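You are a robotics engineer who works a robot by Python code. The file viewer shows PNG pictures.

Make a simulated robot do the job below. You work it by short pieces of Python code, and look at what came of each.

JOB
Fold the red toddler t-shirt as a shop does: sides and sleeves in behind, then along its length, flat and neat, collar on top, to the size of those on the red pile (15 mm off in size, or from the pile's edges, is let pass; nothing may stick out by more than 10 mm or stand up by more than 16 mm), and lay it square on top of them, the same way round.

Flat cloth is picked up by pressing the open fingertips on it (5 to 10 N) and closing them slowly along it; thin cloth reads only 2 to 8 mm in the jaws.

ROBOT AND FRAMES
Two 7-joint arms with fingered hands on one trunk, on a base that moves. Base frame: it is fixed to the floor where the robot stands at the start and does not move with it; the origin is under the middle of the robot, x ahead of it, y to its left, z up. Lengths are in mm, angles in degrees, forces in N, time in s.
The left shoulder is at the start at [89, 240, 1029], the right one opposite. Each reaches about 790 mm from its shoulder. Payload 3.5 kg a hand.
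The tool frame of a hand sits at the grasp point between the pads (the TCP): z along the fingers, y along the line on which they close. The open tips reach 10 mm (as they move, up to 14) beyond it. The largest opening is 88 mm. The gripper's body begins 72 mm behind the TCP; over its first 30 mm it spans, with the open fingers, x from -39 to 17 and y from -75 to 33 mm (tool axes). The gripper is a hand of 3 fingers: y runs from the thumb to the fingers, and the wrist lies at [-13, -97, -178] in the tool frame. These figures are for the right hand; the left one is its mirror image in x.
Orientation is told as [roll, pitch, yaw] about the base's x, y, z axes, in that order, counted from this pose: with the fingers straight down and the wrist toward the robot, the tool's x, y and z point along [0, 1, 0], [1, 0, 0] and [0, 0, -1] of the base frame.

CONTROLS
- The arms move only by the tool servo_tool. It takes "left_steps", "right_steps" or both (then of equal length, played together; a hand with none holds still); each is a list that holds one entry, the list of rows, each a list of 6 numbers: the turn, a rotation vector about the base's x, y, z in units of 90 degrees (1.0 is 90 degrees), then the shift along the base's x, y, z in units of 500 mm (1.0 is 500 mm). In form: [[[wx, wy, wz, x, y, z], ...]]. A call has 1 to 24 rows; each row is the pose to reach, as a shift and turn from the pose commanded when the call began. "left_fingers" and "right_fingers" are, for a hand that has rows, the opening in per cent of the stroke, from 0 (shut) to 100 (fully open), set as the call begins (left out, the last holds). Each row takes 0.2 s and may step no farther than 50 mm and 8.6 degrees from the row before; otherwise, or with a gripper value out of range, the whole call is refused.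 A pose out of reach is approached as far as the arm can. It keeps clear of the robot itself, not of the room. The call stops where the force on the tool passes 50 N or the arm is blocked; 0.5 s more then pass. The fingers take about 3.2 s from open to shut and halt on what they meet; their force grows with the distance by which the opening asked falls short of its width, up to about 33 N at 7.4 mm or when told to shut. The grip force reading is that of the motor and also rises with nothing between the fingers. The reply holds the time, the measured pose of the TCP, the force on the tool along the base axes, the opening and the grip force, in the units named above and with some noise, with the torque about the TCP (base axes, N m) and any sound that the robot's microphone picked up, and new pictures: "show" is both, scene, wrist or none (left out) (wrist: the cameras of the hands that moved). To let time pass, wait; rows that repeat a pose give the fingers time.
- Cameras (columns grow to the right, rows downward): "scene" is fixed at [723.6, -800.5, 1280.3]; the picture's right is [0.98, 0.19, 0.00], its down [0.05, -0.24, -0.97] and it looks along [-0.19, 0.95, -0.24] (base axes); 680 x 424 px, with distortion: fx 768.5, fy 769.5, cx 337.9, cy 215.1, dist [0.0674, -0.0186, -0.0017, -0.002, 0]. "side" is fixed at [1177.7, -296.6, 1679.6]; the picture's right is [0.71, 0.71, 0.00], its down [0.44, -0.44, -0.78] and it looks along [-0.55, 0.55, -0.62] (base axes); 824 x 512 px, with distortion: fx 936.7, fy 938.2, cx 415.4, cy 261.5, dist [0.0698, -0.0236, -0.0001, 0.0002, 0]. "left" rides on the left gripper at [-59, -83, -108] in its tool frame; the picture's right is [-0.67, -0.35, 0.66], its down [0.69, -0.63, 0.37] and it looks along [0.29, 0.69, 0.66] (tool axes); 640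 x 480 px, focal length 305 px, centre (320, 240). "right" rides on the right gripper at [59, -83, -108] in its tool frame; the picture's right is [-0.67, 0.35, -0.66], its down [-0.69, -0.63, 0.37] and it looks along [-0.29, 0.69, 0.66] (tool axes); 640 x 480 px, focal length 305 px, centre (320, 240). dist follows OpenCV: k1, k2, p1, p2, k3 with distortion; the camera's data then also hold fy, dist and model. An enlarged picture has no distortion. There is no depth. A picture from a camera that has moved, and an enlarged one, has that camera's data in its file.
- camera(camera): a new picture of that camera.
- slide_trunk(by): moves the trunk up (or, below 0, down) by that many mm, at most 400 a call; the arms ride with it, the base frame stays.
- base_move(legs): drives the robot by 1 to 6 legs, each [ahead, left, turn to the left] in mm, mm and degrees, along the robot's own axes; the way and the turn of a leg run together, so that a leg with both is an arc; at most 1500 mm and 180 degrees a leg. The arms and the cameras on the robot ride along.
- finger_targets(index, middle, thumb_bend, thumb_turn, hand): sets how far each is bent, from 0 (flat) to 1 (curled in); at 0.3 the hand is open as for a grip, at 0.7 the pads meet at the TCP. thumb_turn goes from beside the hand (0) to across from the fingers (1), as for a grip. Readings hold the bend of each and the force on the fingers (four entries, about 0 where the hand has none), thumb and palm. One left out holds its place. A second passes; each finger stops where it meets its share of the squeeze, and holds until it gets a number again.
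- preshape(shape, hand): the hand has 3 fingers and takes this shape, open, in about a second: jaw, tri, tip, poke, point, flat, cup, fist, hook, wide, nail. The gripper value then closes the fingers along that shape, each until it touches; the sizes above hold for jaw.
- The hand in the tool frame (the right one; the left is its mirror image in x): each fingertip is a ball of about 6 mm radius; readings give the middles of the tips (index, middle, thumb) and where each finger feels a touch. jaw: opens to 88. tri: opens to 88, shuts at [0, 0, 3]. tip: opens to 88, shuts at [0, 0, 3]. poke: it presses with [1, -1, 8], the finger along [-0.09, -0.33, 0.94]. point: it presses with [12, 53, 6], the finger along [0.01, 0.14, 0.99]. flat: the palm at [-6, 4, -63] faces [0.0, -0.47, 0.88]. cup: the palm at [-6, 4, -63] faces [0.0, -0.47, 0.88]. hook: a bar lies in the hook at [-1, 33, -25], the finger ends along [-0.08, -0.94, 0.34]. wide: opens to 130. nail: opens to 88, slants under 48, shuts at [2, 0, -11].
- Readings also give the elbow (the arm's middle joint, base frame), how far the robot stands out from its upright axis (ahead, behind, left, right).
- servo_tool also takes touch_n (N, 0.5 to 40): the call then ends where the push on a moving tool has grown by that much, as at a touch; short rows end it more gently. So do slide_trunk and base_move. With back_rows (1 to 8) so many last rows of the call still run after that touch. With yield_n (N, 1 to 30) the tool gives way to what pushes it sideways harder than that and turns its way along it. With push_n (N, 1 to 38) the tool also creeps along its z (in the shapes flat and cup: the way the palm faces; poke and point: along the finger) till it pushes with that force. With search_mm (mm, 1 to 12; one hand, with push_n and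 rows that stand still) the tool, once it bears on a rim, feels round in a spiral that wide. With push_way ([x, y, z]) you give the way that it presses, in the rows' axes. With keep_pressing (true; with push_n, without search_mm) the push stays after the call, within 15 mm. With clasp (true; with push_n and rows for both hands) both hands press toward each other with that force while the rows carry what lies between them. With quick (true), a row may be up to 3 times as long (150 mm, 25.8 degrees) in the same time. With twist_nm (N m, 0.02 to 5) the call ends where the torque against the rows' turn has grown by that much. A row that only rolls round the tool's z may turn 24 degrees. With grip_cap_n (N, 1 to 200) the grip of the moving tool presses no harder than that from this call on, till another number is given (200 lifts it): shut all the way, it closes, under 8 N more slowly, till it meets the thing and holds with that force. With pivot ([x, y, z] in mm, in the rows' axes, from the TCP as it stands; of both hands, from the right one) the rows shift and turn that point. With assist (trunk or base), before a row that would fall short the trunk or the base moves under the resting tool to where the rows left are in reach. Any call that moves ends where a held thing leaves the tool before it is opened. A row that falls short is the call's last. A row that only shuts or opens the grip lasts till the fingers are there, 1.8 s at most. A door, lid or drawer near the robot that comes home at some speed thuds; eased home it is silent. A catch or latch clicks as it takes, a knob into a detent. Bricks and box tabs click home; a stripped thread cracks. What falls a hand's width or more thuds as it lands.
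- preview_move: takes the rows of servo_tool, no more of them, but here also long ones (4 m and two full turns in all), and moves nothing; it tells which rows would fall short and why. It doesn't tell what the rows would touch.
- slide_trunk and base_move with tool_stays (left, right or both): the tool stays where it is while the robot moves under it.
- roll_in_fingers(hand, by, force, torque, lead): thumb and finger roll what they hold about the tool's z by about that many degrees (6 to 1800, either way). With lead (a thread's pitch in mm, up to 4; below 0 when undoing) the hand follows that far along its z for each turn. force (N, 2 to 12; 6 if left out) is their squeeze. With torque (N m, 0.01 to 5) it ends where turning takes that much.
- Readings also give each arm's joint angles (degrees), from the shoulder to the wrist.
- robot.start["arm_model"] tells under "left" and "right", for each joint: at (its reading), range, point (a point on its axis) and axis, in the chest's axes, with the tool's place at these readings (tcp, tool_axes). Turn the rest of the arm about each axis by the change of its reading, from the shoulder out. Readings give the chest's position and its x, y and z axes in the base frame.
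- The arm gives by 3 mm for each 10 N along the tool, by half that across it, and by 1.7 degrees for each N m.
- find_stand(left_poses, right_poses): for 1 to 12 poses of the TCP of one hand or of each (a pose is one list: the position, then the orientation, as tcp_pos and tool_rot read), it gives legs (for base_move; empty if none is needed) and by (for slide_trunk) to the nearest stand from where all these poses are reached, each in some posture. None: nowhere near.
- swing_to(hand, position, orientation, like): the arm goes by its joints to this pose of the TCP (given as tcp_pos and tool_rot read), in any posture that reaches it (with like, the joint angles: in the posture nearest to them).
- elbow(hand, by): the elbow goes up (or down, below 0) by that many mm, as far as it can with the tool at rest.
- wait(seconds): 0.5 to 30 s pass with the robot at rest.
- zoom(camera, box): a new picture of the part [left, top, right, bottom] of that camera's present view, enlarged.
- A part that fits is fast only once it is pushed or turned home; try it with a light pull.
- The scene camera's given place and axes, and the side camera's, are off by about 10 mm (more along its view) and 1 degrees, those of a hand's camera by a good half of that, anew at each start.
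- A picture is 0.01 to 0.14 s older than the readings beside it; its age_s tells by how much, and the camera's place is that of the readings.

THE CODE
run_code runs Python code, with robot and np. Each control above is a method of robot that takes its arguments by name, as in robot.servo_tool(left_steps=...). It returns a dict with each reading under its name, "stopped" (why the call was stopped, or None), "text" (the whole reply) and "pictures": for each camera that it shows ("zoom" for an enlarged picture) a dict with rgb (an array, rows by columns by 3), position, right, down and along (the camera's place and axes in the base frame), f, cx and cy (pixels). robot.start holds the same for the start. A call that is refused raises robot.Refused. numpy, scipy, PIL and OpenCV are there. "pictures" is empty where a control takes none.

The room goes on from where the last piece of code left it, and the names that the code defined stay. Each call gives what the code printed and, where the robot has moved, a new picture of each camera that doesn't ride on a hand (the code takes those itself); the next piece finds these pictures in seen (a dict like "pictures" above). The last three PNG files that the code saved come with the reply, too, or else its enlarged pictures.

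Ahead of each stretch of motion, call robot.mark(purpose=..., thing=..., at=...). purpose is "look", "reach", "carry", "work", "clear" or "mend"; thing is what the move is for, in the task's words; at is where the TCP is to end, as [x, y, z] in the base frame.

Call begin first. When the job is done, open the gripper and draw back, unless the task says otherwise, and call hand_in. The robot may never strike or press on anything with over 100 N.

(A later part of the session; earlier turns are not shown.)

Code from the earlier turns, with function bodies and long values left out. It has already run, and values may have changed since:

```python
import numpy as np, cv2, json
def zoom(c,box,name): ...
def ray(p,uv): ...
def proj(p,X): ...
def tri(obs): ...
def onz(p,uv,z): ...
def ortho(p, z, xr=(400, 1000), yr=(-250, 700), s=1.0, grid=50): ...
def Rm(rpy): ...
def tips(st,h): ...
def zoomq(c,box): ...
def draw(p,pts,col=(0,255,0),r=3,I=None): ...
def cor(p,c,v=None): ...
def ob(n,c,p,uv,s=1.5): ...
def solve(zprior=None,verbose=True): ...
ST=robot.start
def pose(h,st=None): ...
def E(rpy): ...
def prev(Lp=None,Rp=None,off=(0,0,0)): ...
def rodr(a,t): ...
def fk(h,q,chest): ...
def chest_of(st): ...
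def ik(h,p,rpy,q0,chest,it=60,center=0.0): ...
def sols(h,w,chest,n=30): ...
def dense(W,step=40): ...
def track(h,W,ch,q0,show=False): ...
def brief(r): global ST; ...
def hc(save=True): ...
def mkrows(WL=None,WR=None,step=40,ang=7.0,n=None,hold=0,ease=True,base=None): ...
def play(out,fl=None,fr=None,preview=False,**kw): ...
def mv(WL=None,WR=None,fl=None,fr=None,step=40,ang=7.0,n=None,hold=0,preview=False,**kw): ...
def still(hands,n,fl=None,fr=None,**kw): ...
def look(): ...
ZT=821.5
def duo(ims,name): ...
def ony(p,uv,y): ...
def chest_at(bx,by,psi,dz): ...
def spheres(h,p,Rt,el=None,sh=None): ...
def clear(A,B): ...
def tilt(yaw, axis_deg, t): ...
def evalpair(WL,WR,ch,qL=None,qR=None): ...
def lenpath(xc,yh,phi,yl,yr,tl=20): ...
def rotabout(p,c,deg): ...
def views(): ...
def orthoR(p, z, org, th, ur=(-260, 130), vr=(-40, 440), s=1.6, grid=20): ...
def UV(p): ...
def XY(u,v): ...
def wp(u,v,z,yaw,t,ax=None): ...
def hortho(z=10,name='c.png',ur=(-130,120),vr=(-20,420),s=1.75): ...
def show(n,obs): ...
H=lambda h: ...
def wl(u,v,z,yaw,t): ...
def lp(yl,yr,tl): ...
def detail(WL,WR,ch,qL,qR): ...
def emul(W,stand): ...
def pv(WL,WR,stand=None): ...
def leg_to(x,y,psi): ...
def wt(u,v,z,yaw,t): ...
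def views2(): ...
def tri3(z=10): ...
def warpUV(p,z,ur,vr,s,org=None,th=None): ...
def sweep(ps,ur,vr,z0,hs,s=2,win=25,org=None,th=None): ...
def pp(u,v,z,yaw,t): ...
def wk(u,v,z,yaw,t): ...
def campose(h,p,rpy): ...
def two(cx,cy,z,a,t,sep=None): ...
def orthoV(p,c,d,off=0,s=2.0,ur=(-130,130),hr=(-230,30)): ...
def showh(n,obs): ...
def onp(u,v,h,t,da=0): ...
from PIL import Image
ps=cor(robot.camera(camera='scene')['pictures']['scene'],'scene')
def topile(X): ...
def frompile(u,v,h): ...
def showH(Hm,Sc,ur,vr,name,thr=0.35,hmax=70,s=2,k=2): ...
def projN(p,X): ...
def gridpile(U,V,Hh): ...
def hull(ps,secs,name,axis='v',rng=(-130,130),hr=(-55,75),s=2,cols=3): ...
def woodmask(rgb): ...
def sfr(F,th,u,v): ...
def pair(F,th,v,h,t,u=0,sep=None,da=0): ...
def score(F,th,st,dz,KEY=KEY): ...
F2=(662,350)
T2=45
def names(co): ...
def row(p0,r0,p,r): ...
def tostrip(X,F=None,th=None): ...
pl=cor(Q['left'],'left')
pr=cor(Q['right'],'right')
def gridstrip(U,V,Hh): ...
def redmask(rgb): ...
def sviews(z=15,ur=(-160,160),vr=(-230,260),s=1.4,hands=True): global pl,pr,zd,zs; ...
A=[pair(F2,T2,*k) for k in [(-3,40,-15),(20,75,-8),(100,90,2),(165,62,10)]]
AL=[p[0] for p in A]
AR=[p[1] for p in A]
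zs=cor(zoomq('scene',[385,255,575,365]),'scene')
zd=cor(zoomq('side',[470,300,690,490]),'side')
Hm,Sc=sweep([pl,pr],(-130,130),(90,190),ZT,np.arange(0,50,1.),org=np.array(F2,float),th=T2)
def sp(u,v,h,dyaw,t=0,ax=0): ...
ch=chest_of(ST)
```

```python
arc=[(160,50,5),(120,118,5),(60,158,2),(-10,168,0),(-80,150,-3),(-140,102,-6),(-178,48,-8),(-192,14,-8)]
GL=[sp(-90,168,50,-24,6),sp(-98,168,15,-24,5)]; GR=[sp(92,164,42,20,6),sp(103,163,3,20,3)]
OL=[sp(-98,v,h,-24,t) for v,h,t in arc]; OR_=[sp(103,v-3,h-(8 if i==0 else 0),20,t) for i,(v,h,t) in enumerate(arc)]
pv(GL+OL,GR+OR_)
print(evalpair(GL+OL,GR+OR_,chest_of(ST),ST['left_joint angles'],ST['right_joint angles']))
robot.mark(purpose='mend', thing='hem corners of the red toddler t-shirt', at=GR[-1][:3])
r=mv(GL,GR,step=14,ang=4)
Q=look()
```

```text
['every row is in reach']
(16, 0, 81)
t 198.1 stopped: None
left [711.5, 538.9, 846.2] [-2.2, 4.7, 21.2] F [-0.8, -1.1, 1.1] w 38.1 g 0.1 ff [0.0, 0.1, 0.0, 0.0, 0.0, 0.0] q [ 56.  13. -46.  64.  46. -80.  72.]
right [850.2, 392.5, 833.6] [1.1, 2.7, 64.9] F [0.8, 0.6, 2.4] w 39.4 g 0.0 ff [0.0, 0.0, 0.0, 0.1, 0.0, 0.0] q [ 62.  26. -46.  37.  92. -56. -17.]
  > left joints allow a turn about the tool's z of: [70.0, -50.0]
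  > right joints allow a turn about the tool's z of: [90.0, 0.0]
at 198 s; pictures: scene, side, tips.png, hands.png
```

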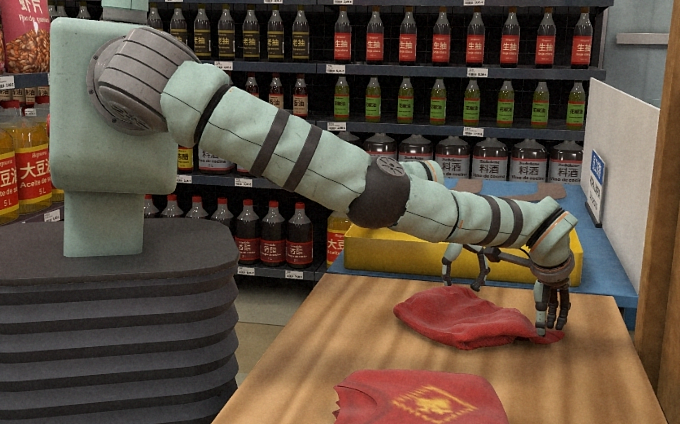

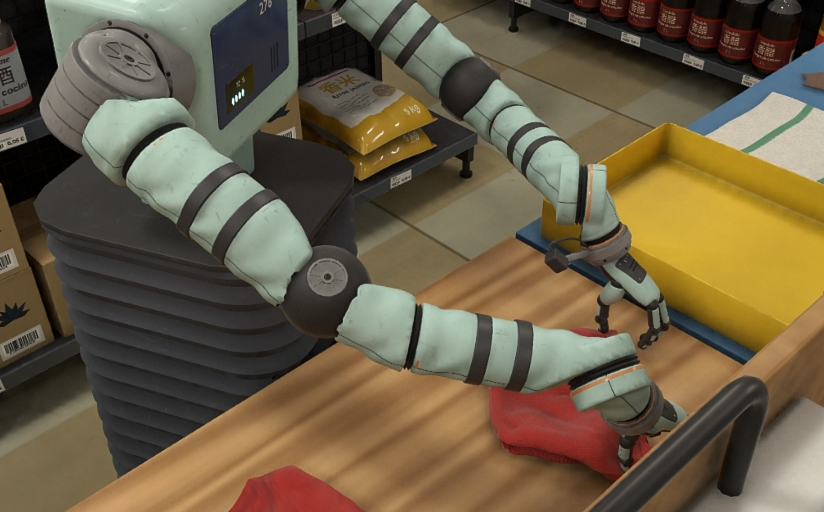

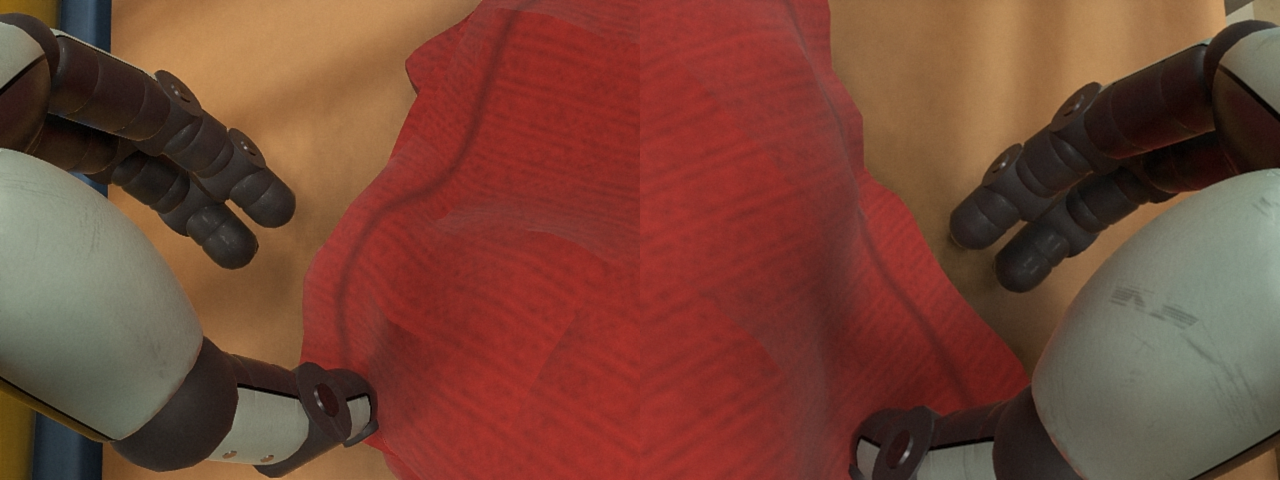

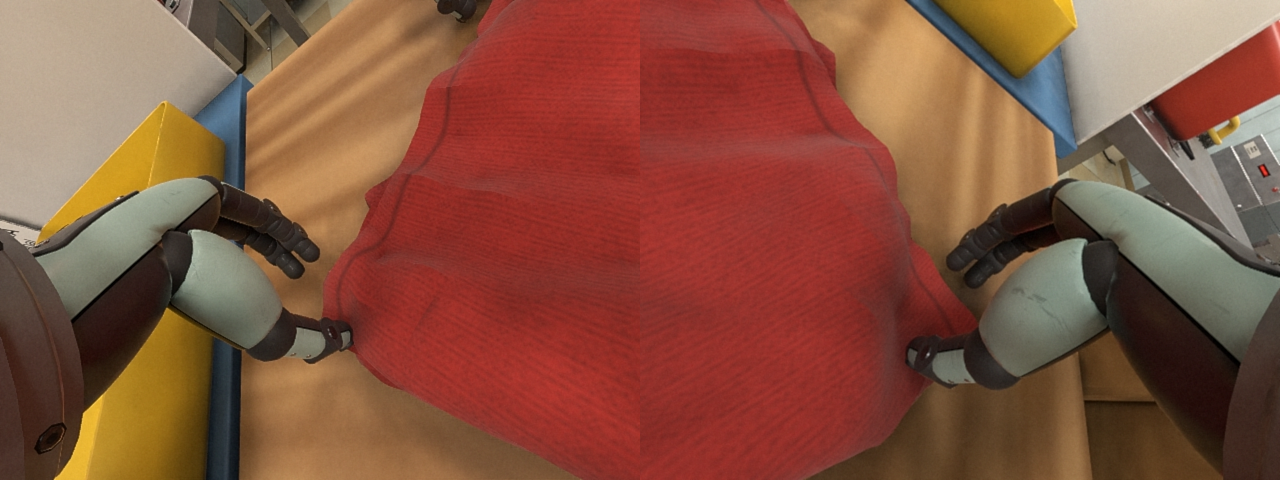

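```python
r=mv([sp(-94,166,10,-24,5)],[sp(103,163,2,20,3)],fl=0,fr=0,n=3,hold=6,grip_cap_n=14)
print(ST['left_fingertips'],ST['right_fingertips'])
r=mv([sp(-96,160,35,-24,5),sp(-98,145,70,-24,5)],[sp(103,158,30,20,4),sp(103,143,66,20,5)],step=15,ang=4)
Q=look()
```

```text
t 201.0 stopped: None
left [713.1, 534.0, 842.2] [-2.2, 4.3, 20.7] F [0.0, 0.2, 0.6] w 0.0 g 14.4 ff [0.1, 0.0, 0.0, 0.0, 0.1, 0.1] q [ 56.  12. -47.  64.  45. -79.  72.]
right [849.4, 392.6, 833.8] [1.1, 2.7, 64.8] F [0.6, 0.2, 2.4] w 0.0 g 14.1 ff [0.0, 0.1, 0.0, 0.0, 0.0, 0.0] q [ 61.  26. -46.  38.  92. -56. -16.]
  > left joints allow a turn about the tool's z of: [70.0, -50.0]
  > right joints allow a turn about the tool's z of: [90.0, 0.0]
[[-6.1, -1.3, 3.1], [10.4, -2.3, 4.0], [2.1, -1.0, 1.8]] [[5.1, 0.1, 3.3], [-9.6, 0.9, 3.1], [-0.9, -9.0, 2.8]]
t 203.4 stopped: None
left [695.4, 521.3, 901.4] [-1.6, 4.7, 21.2] F [1.3, -0.6, 0.5] w 0.0 g 3.0 ff [0.0, 0.0, 0.1, 0.0, 0.1, 0.0] q [ 56.  14. -44.  77.  52. -96.  80.]
right [835.7, 377.0, 897.8] [1.4, 5.0, 65.4] F [0.7, 0.1, 0.2] w 0.0 g 14.1 ff [0.0, 0.1, 0.0, 0.0, 0.1, 0.0] q [ 61.  36. -47.  57.  92. -67.   1.]
  > left joints allow a turn about the tool's z of: [90.0, -70.0]
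  > right joints allow a turn about the tool's z of: [110.0, -30.0]
at 204 s; pictures: scene, side, tips.png, hands.png
```

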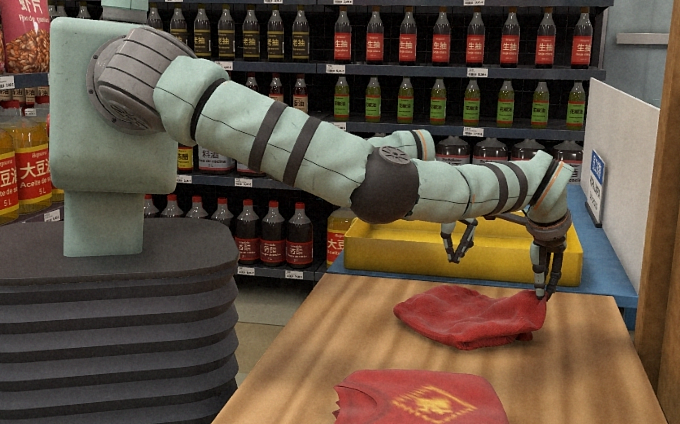

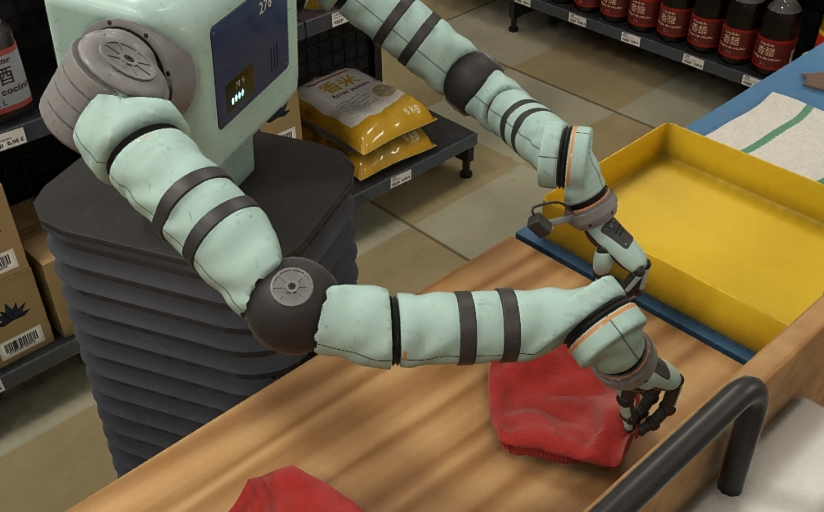

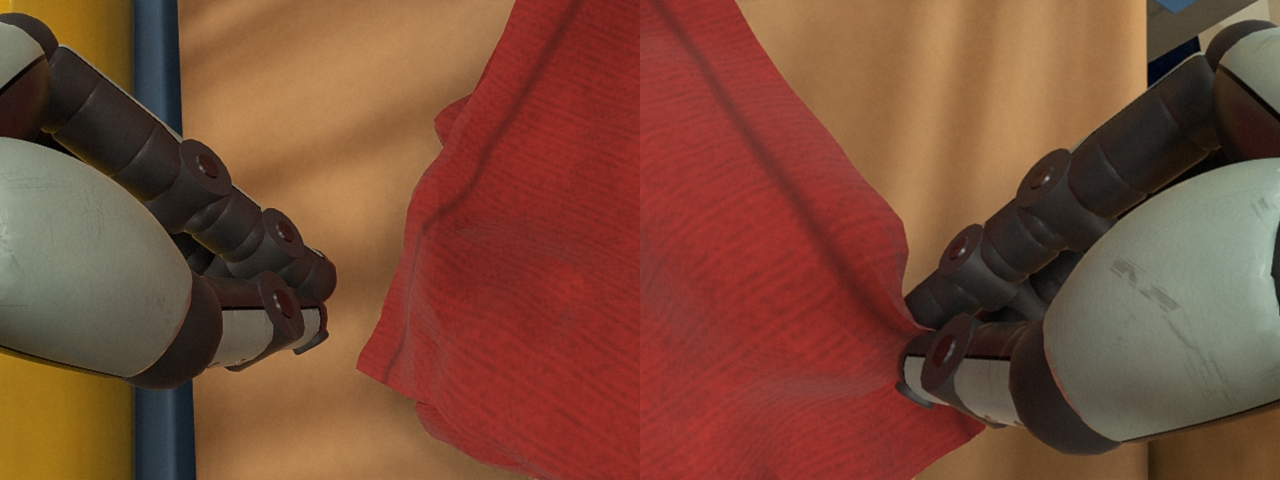

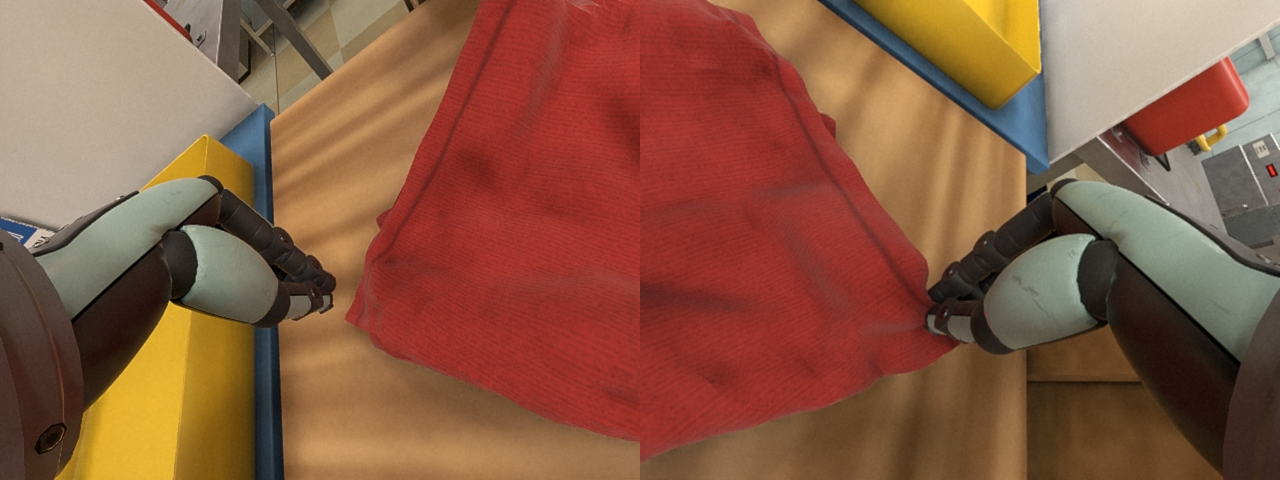

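```python
sviews(z=15,vr=(40,240),ur=(-150,130),s=2.2)
zs=cor(zoomq('scene',[385,255,575,365]),'scene'); Image.fromarray(zs['rgb']).save('a.png')
for h in (5,10,15,20,25):
    print(h,tostrip(onz(pl,(347,318),ZT+h)),tostrip(onz(pl,(372,335),ZT+h)), proj(pr,onz(pl,(347,318),ZT+h))+[640,0])
```

```text
5 [-115.5  168.6    5. ] [-114.7  144.6    5. ] [754.37929859  27.22707491]
10 [-114.5  165.5   10. ] [-113.7  142.1   10. ] [751.07949897  21.81504675]
15 [-113.5  162.4   15. ] [-112.7  139.6   15. ] [747.58947082  16.09102323]
20 [-112.5  159.3   20. ] [-111.7  137.1   20. ] [743.89227633  10.02722451]
25 [-111.4  156.2   25. ] [-110.7  134.6   25. ] [739.96890534   3.59247188]
at 206 s; pictures: o.png, a.png
```

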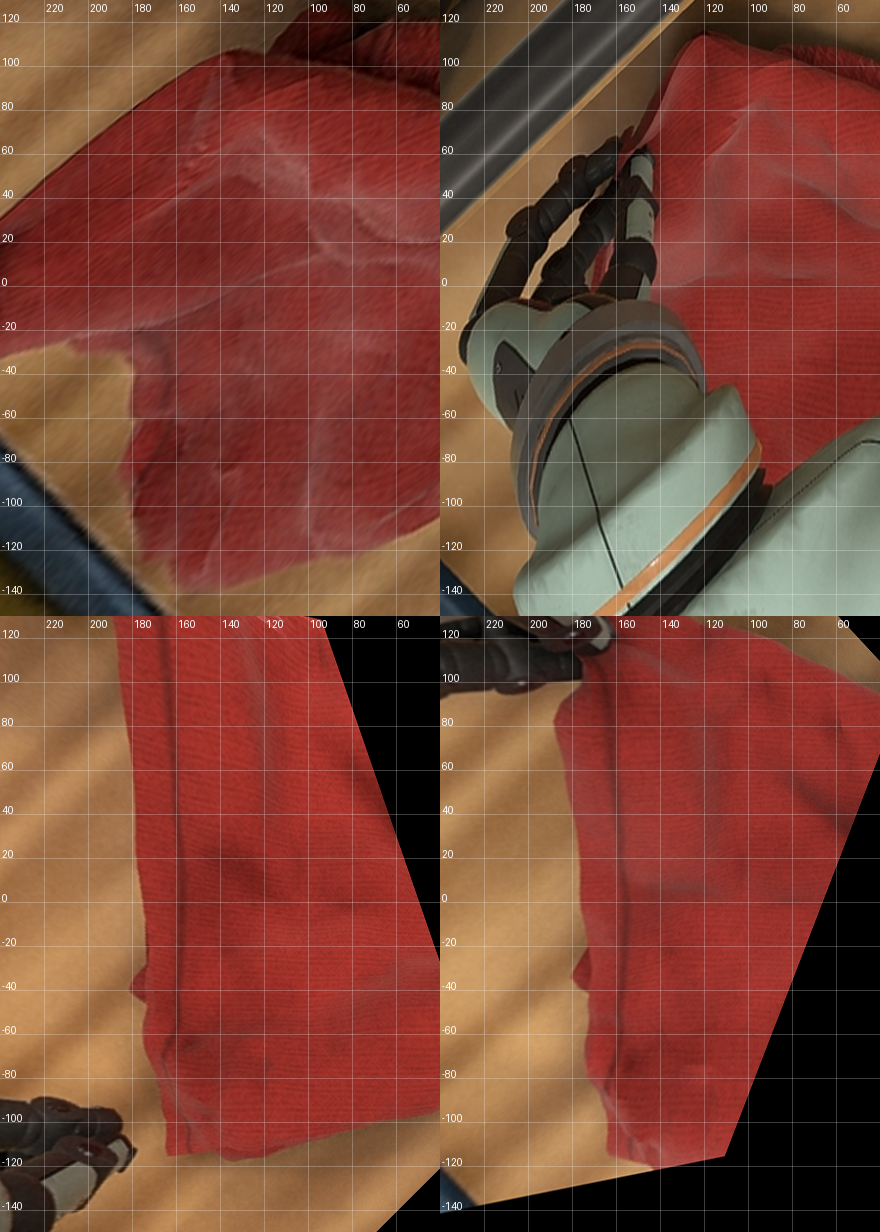

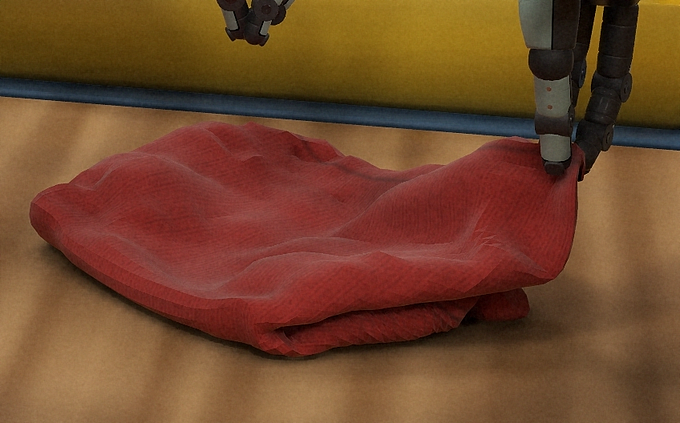

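```python
WL_=[sp(-80,150,85,-24,14),sp(-58,152,88,-24,22)]; WR_=[sp(99,126,100,20,5),sp(92,100,132,20,5)]
print(evalpair(WL_,WR_,chest_of(ST),ST['left_joint angles'],ST['right_joint angles']), evalpair([sp(-50,135,35,-24,25)],WR_[-1:],chest_of(ST)))
robot.mark(purpose='mend', thing='hem of the red toddler t-shirt', at=WL_[-1][:3])
r=mv(WL_,WR_,fl=55,step=15,ang=4)
Q=look(); sviews(z=35,vr=(20,220),ur=(-150,130),s=2.2)
```

```text
(0, 29, 84) (0, 30, 72)
t 208.1 stopped: None
left [728.5, 497.4, 919.2] [-9.3, 19.7, 19.1] F [0.2, 0.1, 0.4] w 48.0 g 0.1 ff [0.0, 0.0, 0.0, 0.0, 0.1, 0.0] q [ 68.   6. -36.  50.  67. -94.  68.]
right [798.2, 356.3, 963.9] [1.9, 4.6, 64.9] F [0.7, 1.7, 1.5] w 0.0 g 13.9 ff [0.0, 0.1, 0.0, 0.0, 0.1, 0.0] q [ 61.  49. -49.  80.  95. -73.  18.]
  > left joints allow a turn about the tool's z of: [50.0, -30.0]
  > right joints allow a turn about the tool's z of: [120.0, -60.0]
at 208 s; pictures: scene, side, tips.png, hands.png, o.png
```

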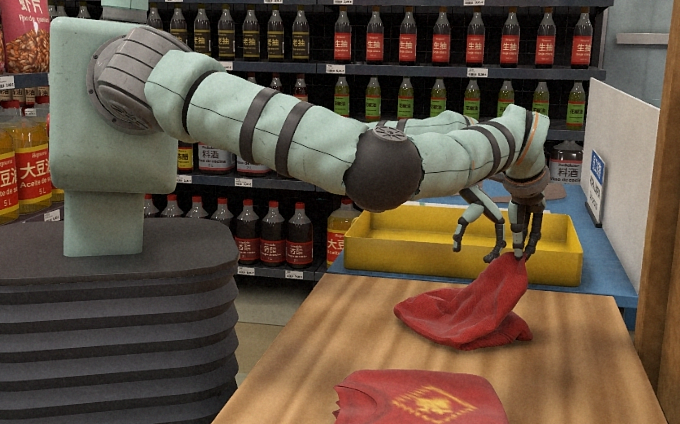

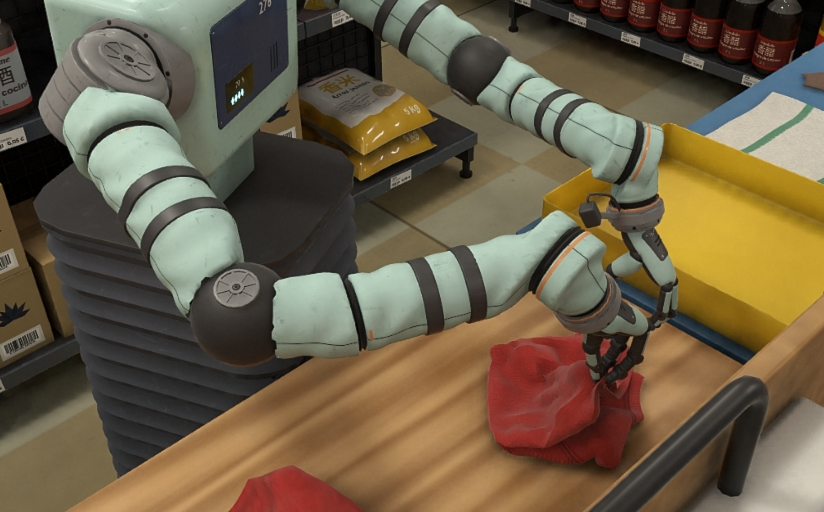

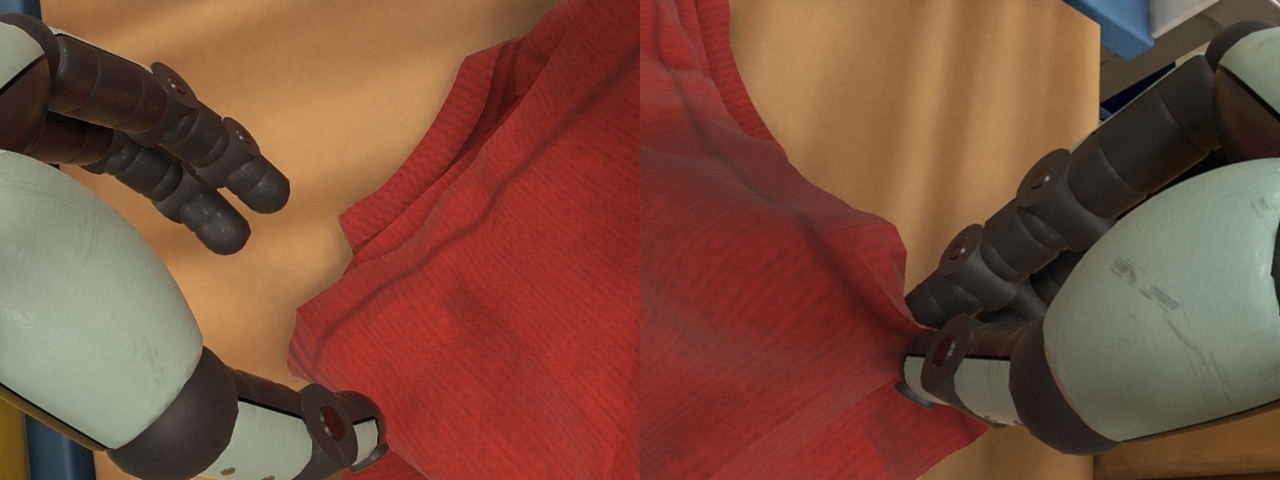

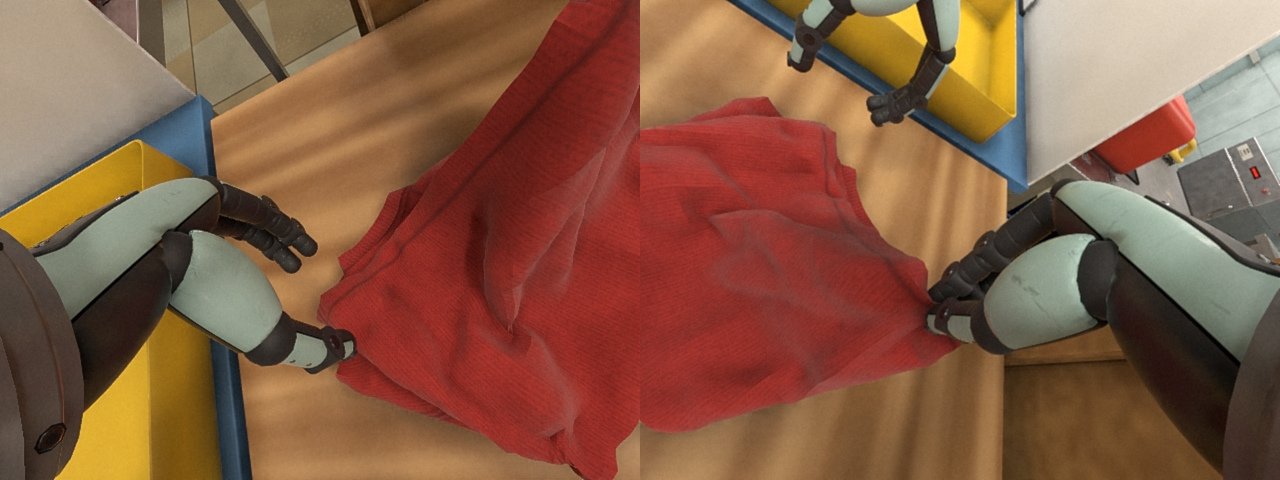

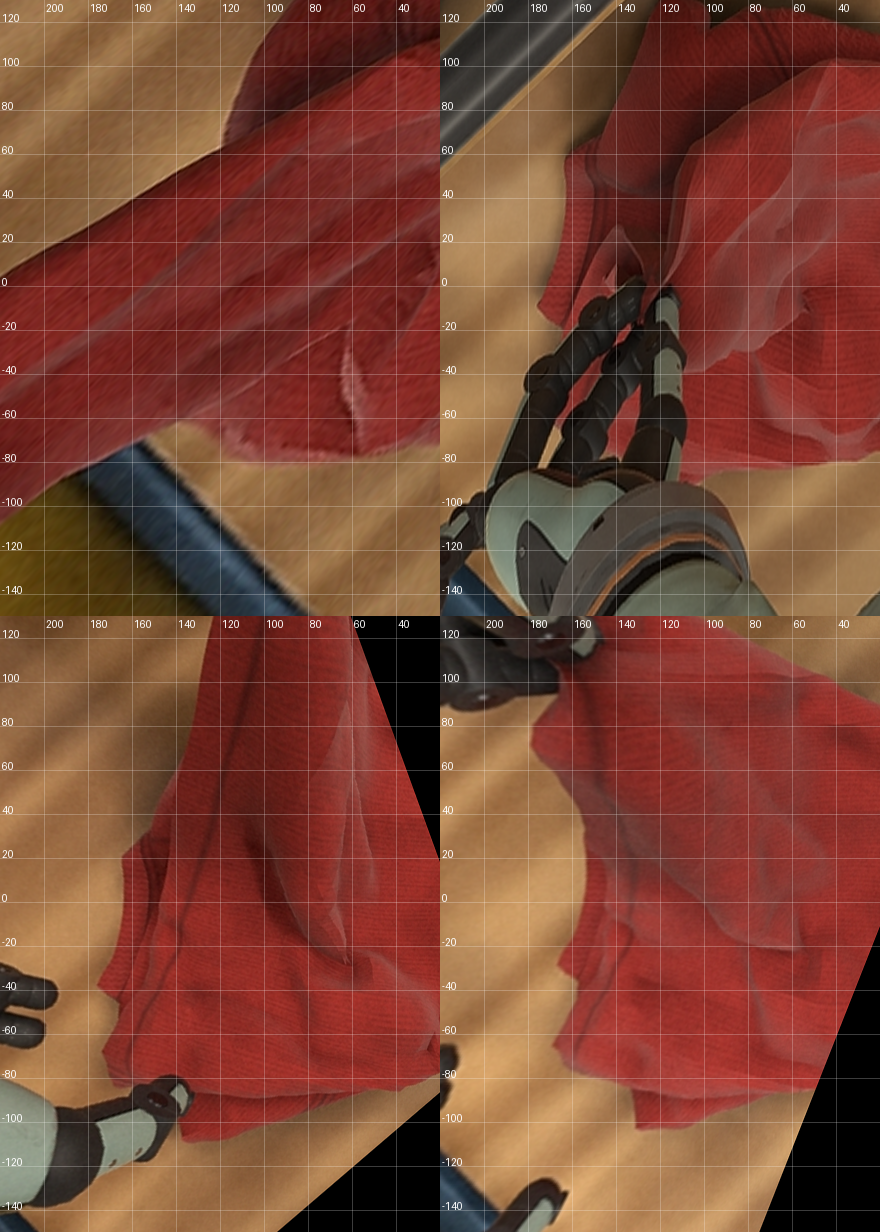

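```python
zl=cor(zoomq('left',[290,150,470,400]),'left'); zr=cor(zoomq('right',[100,80,280,260]),'right')
Image.fromarray(zl['rgb']).save('a.png'); Image.fromarray(zr['rgb']).save('b.png')
for n,a_,b_ in [('kink',(319,298),(836-640,133)),('neckL',(339,258),(855-640,169)),('shoulder',(337,378),(768-640,97)),('stitch',(382,257),(835-640,199))]:
    o=tri([(pl,a_),(pr,b_)]); print(n,tostrip(o[0]),o[1])
Hm,Sc=sweep([pl,pr],(-110,70),(70,190),ZT,np.arange(0,100,1.),org=np.array(F2,float),th=T2)
_=showH(Hm,Sc,(-110,70),(70,190),'h.png',hmax=100)
```

```text
kink [-72.5 179.3  20.5] [0.1, 0.1]
neckL [-38.  183.6  11.5] [0.6, 0.6]
shoulder [-113.4  138.6   20.9] [0.5, 0.5]
stitch [-20.5 156.6  -2.5] [0.3, 0.3]
at 208 s; pictures: a.png, b.png, h.png
```

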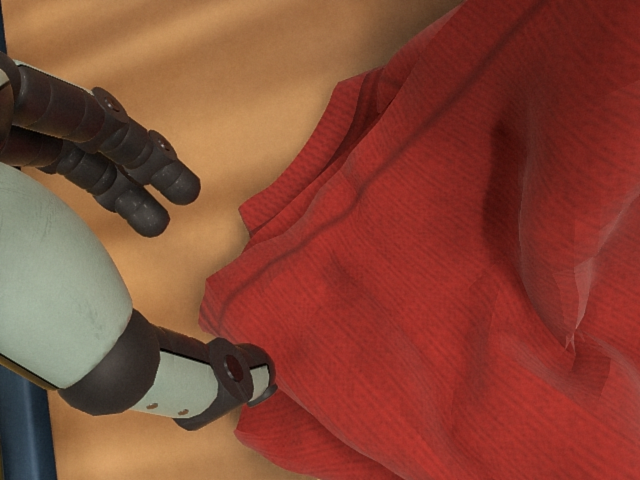

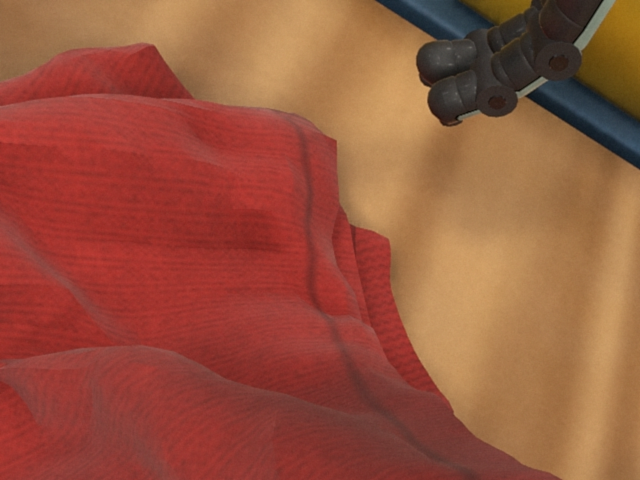

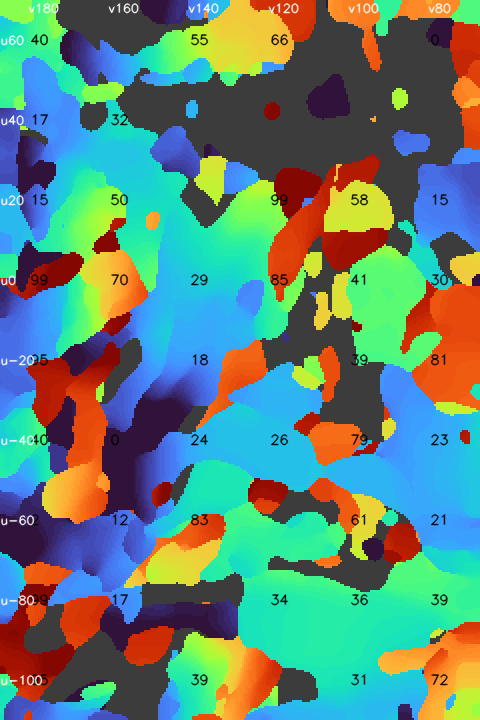

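```python
WL_=[sp(-69,168,45,-20,12),sp(-72,169,3,-20,6)]
robot.mark(purpose='mend', thing='hem corner of the red toddler t-shirt', at=WL_[-1][:3])
r=mv(WL_,None,fl=40,step=15,ang=4)
Q=look()
```

```text
t 210.0 stopped: None
left [731.1, 520.9, 834.8] [-2.5, 5.9, 24.9] F [0.6, -0.6, 1.9] w 34.2 g 0.1 ff [0.0, 0.0, 0.0, 0.1, 0.0, 0.0] q [ 60.   6. -47.  52.  44. -76.  74.]
right [798.1, 356.3, 964.0] [1.9, 4.6, 64.9] F [0.9, 1.6, 1.3] w 0.0 g 14.0 ff [0.0, 0.1, 0.1, 0.0, 0.0, 0.1] q [ 61.  49. -49.  80.  95. -73.  18.]
  > left joints allow a turn about the tool's z of: [60.0, -30.0]
at 210 s; pictures: scene, side, tips.png, hands.png
```

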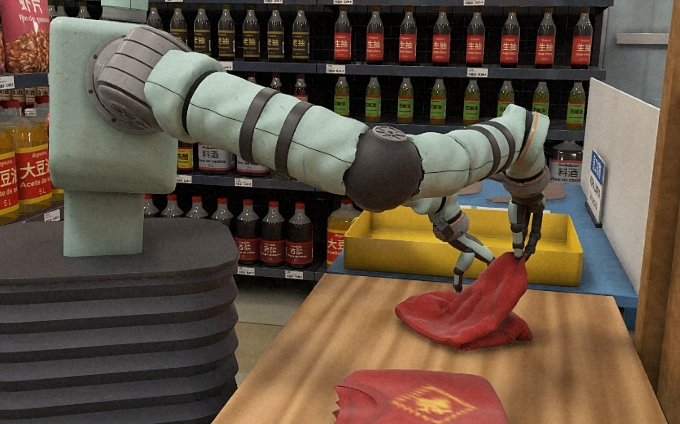

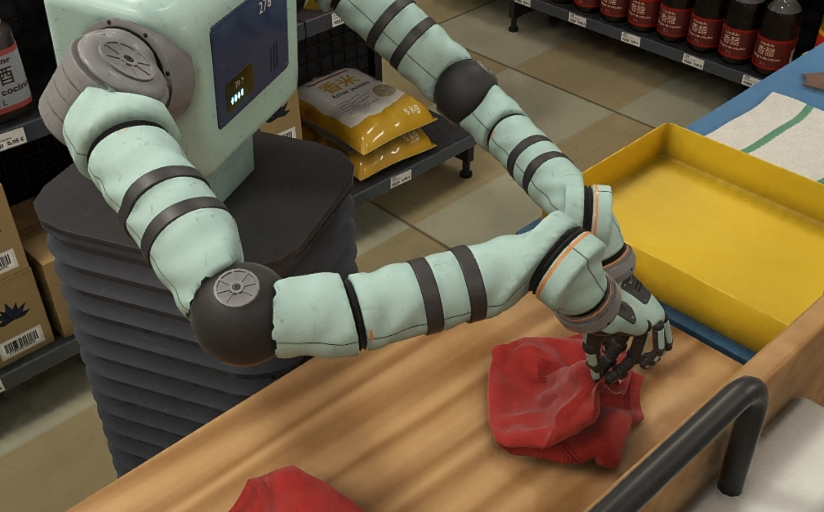

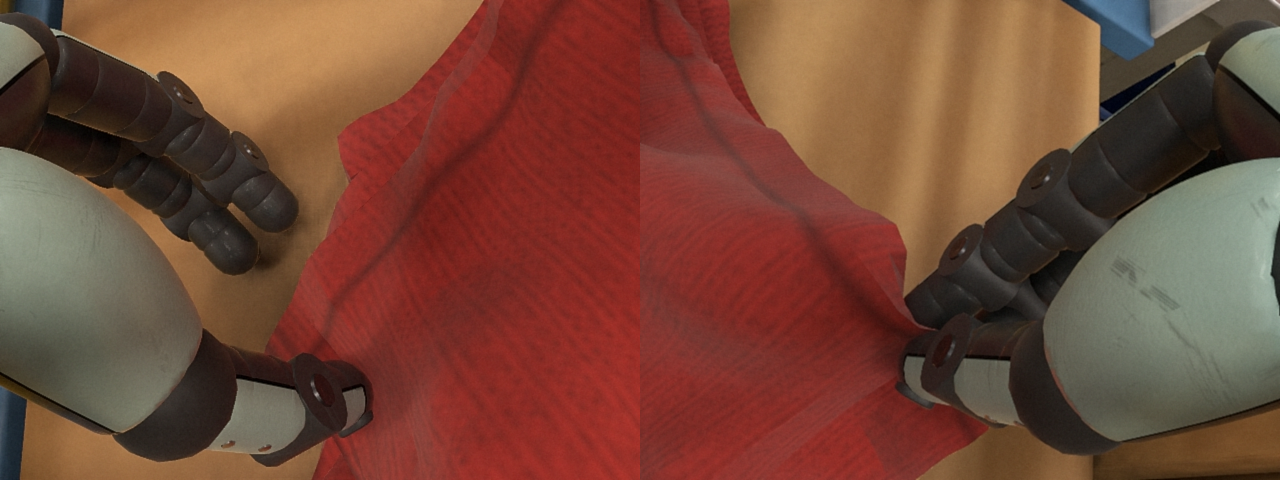

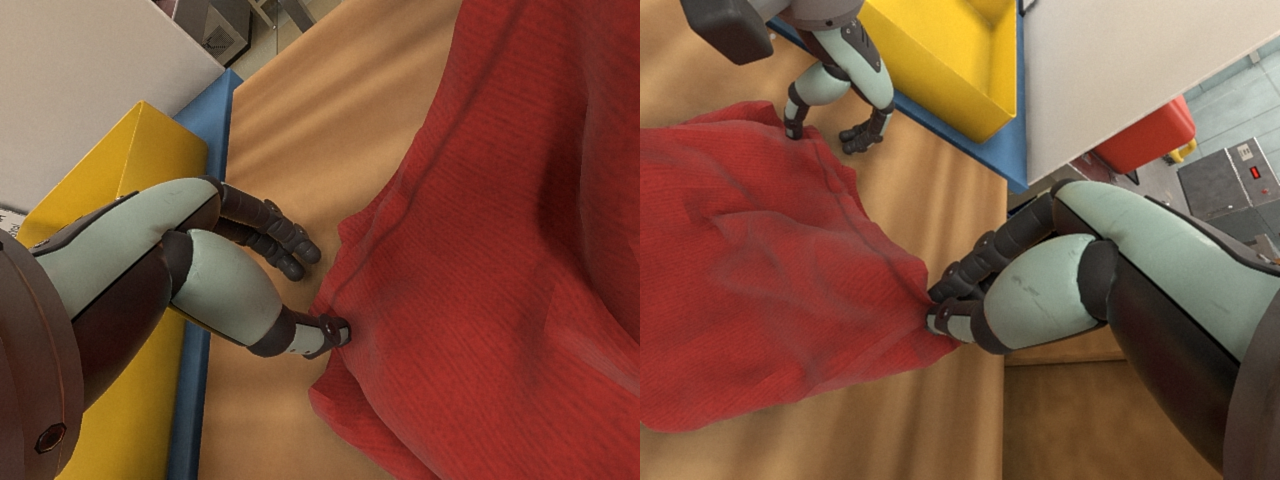

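```python
r=mv([sp(-72,168,1,-20,4)],None,fl=0,n=2,hold=6,grip_cap_n=14)
print(ST['left_fingertips'])
r=mv([sp(-74,162,30,-21,5),sp(-80,145,72,-23,5)],None,step=16,ang=4)
Q=look()
```

```text
t 212.3 stopped: None
left [729.4, 519.0, 833.9] [-1.3, 3.6, 25.0] F [-0.8, -2.5, 4.7] w 0.0 g 13.8 ff [0.0, 0.0, 0.1, 0.1, 0.0, 0.1] q [ 59.   6. -48.  54.  41. -76.  76.]
right [797.9, 356.5, 963.5] [1.9, 4.6, 64.9] F [1.3, 1.5, 1.2] w 0.0 g 14.7 ff [0.0, 0.0, 0.1, 0.0, 0.0, 0.0] q [ 61.  49. -49.  80.  95. -73.  18.]
  > left joints allow a turn about the tool's z of: [60.0, -30.0]
[[-4.5, 1.7, 3.2], [10.5, -0.3, 3.5], [1.0, -7.8, 3.1]]
t 214.0 stopped: None
left [708.3, 509.8, 902.5] [-1.8, 4.7, 22.0] F [0.9, -0.8, 1.7] w 0.0 g 13.8 ff [0.0, 0.1, 0.0, 0.0, 0.1, 0.0] q [ 58.  12. -45.  72.  51. -94.  80.]
right [798.2, 356.6, 963.4] [1.9, 4.6, 64.9] F [0.5, 1.4, 1.4] w 0.0 g 14.0 ff [0.1, 0.0, 0.0, 0.0, 0.0, 0.0] q [ 61.  49. -49.  80.  95. -73.  18.]
  > left joints allow a turn about the tool's z of: [90.0, -60.0]
at 214 s; pictures: scene, side, tips.png, hands.png
```

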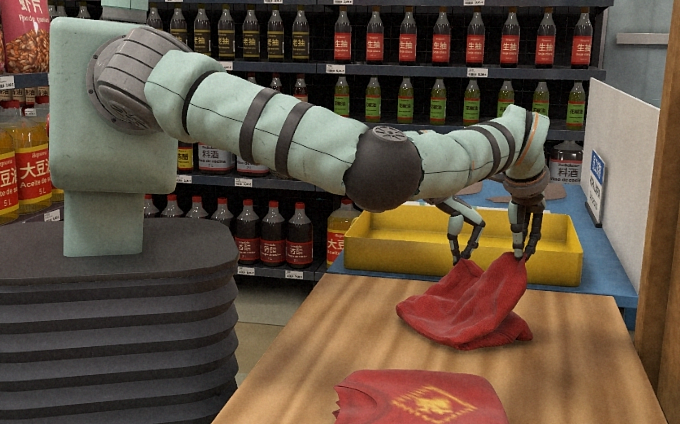

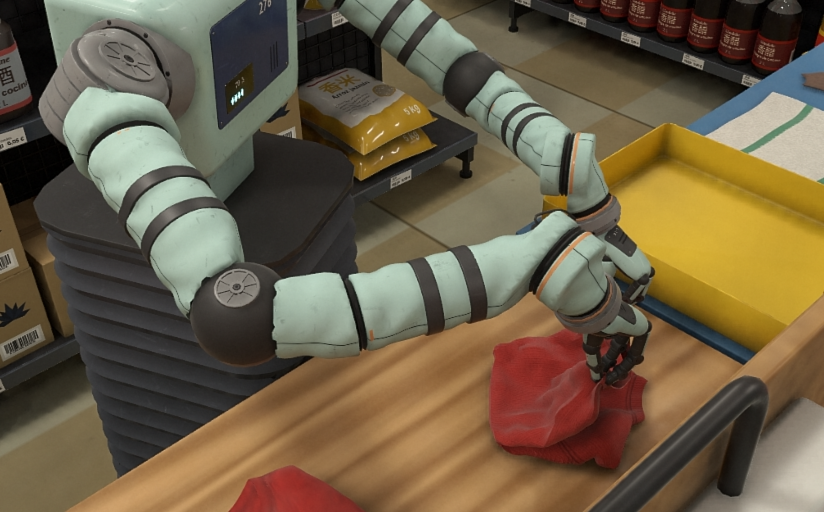

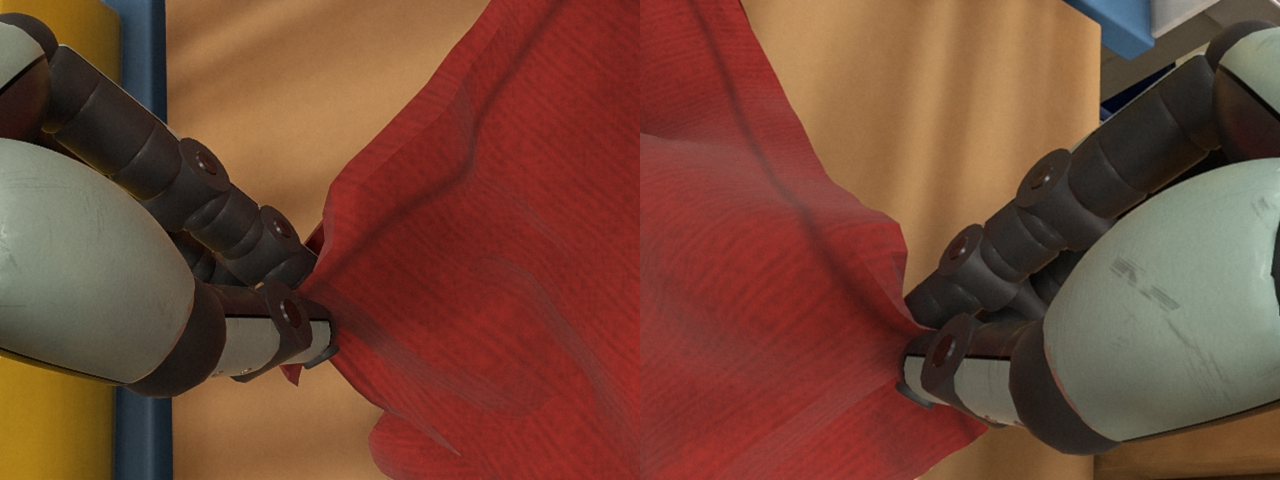

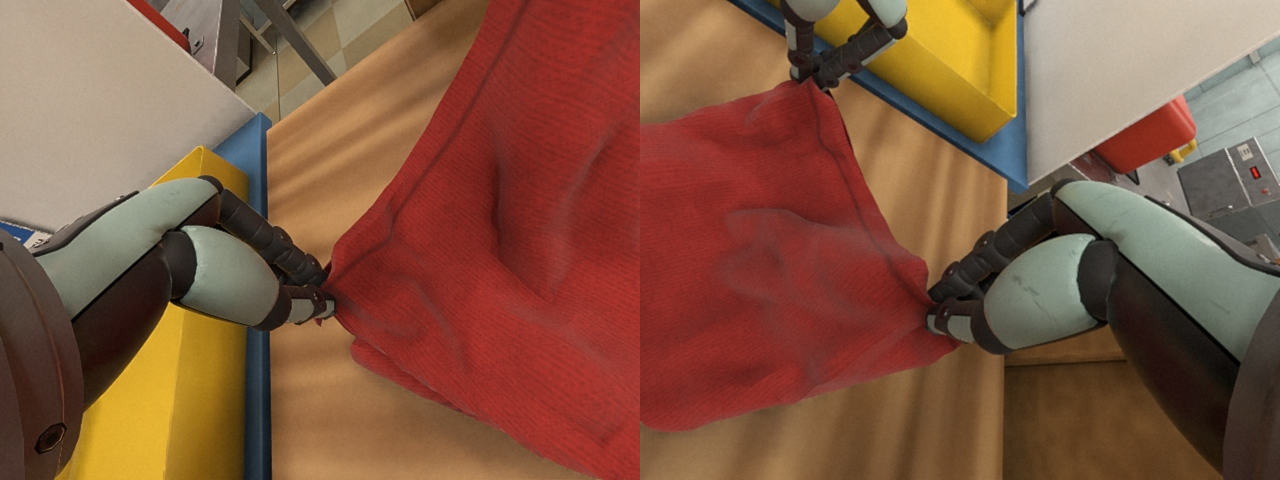

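```python
arcL=[(-88,105,122,5),(-93,55,155,2),(-95,-10,164,0),(-95,-80,146,-3),(-95,-140,100,-6),(-95,-176,48,-8),(-95,-190,14,-8)]
arcR=[(94,82,143,4),(95,45,158,2),(95,-12,163,0),(95,-82,144,-3),(95,-141,98,-6),(95,-177,47,-8),(95,-190,14,-8)]
OL=[sp(u,v,h,-24,t) for u,v,h,t in arcL]; OR_=[sp(u,v,h,20,t) for u,v,h,t in arcR]
pv(OL,OR_); print(detail(OL,OR_,chest_of(ST),ST['left_joint angles'],ST['right_joint angles']))
robot.mark(purpose='mend', thing='hem of the red toddler t-shirt (open the length fold)', at=[*sfr(F2,T2,0,-190),ZT+24])
r=mv(OL[:4],OR_[:4],step=24,ang=4)
Q=look(); sviews(z=12,vr=(-120,220),ur=(-150,150),s=1.9,hands=False)
```

```text
['every row is in reach']
[674. 486. 954.] [  57.   13.  -41.   87.   58. -111.   89.] 0 36 [ 315.  239. -141.] | [ 59.  52. -48.  85.  95. -73.  20.] 0 59 | 84
[635. 455. 986.] [  55.   11.  -42.  100.   62. -128.  102.] 0 34 [ 307.  231. -154.] | [ 55.  60. -46.  97.  94. -71.  24.] 0 47 | 87
[588. 410. 996.] [  58.   12.  -51.  110.   74. -142.  125.] 0 22 [ 314.  230. -143.] | [ 47.  70. -42. 112.  92. -67.  28.] 0 32 | 88
[538. 361. 978.] [  75.   15.  -75.  116.   86. -139.  153.] 0 19 [347. 217. -64.] | [ 31.  81. -36. 126.  83. -55.  28.] 0 18 | 89
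[496. 318. 932.] [  83.    6.  -91.  115.   87. -137.  172.] 0 0 [343. 160. -42.] | [ 10.  86. -30. 133.  66. -39.  28.] 0 11 | 89
[470. 293. 880.] [  60.   -1.  -91.  109.   77. -154.  171.] 0 1 [ 294.  161. -156.] | [ -5.  82. -27. 131.  50. -30.  26.] 0 13 | 88
[460. 283. 846.] [  38.   -3.  -86.  105.   45. -145.  145.] 0 19 [ 221.  177. -237.] | [ -8.  78. -29. 128.  46. -28.  22.] 0 16 | 88
None
t 217.2 stopped: None
left [538.2, 360.4, 976.8] [1.2, -2.8, 20.8] F [0.5, -0.7, 0.3] w 0.0 g 14.6 ff [0.0, 0.0, 0.0, 0.1, 0.1, 0.1] q [  70.   13.  -71.  117.   86. -145.  153.]
right [670.8, 224.7, 976.0] [-1.0, -2.8, 65.2] F [0.7, -1.0, 0.5] w 0.0 g 13.9 ff [0.0, 0.0, 0.0, 0.1, 0.0, 0.1] q [ 31.  82. -36. 127.  84. -54.  28.]
  > left joints allow a turn about the tool's z of: [210.0, -10.0]
  > right joints allow a turn about the tool's z of: [80.0, -260.0]
at 218 s; pictures: scene, side, tips.png, hands.png, o.png
```

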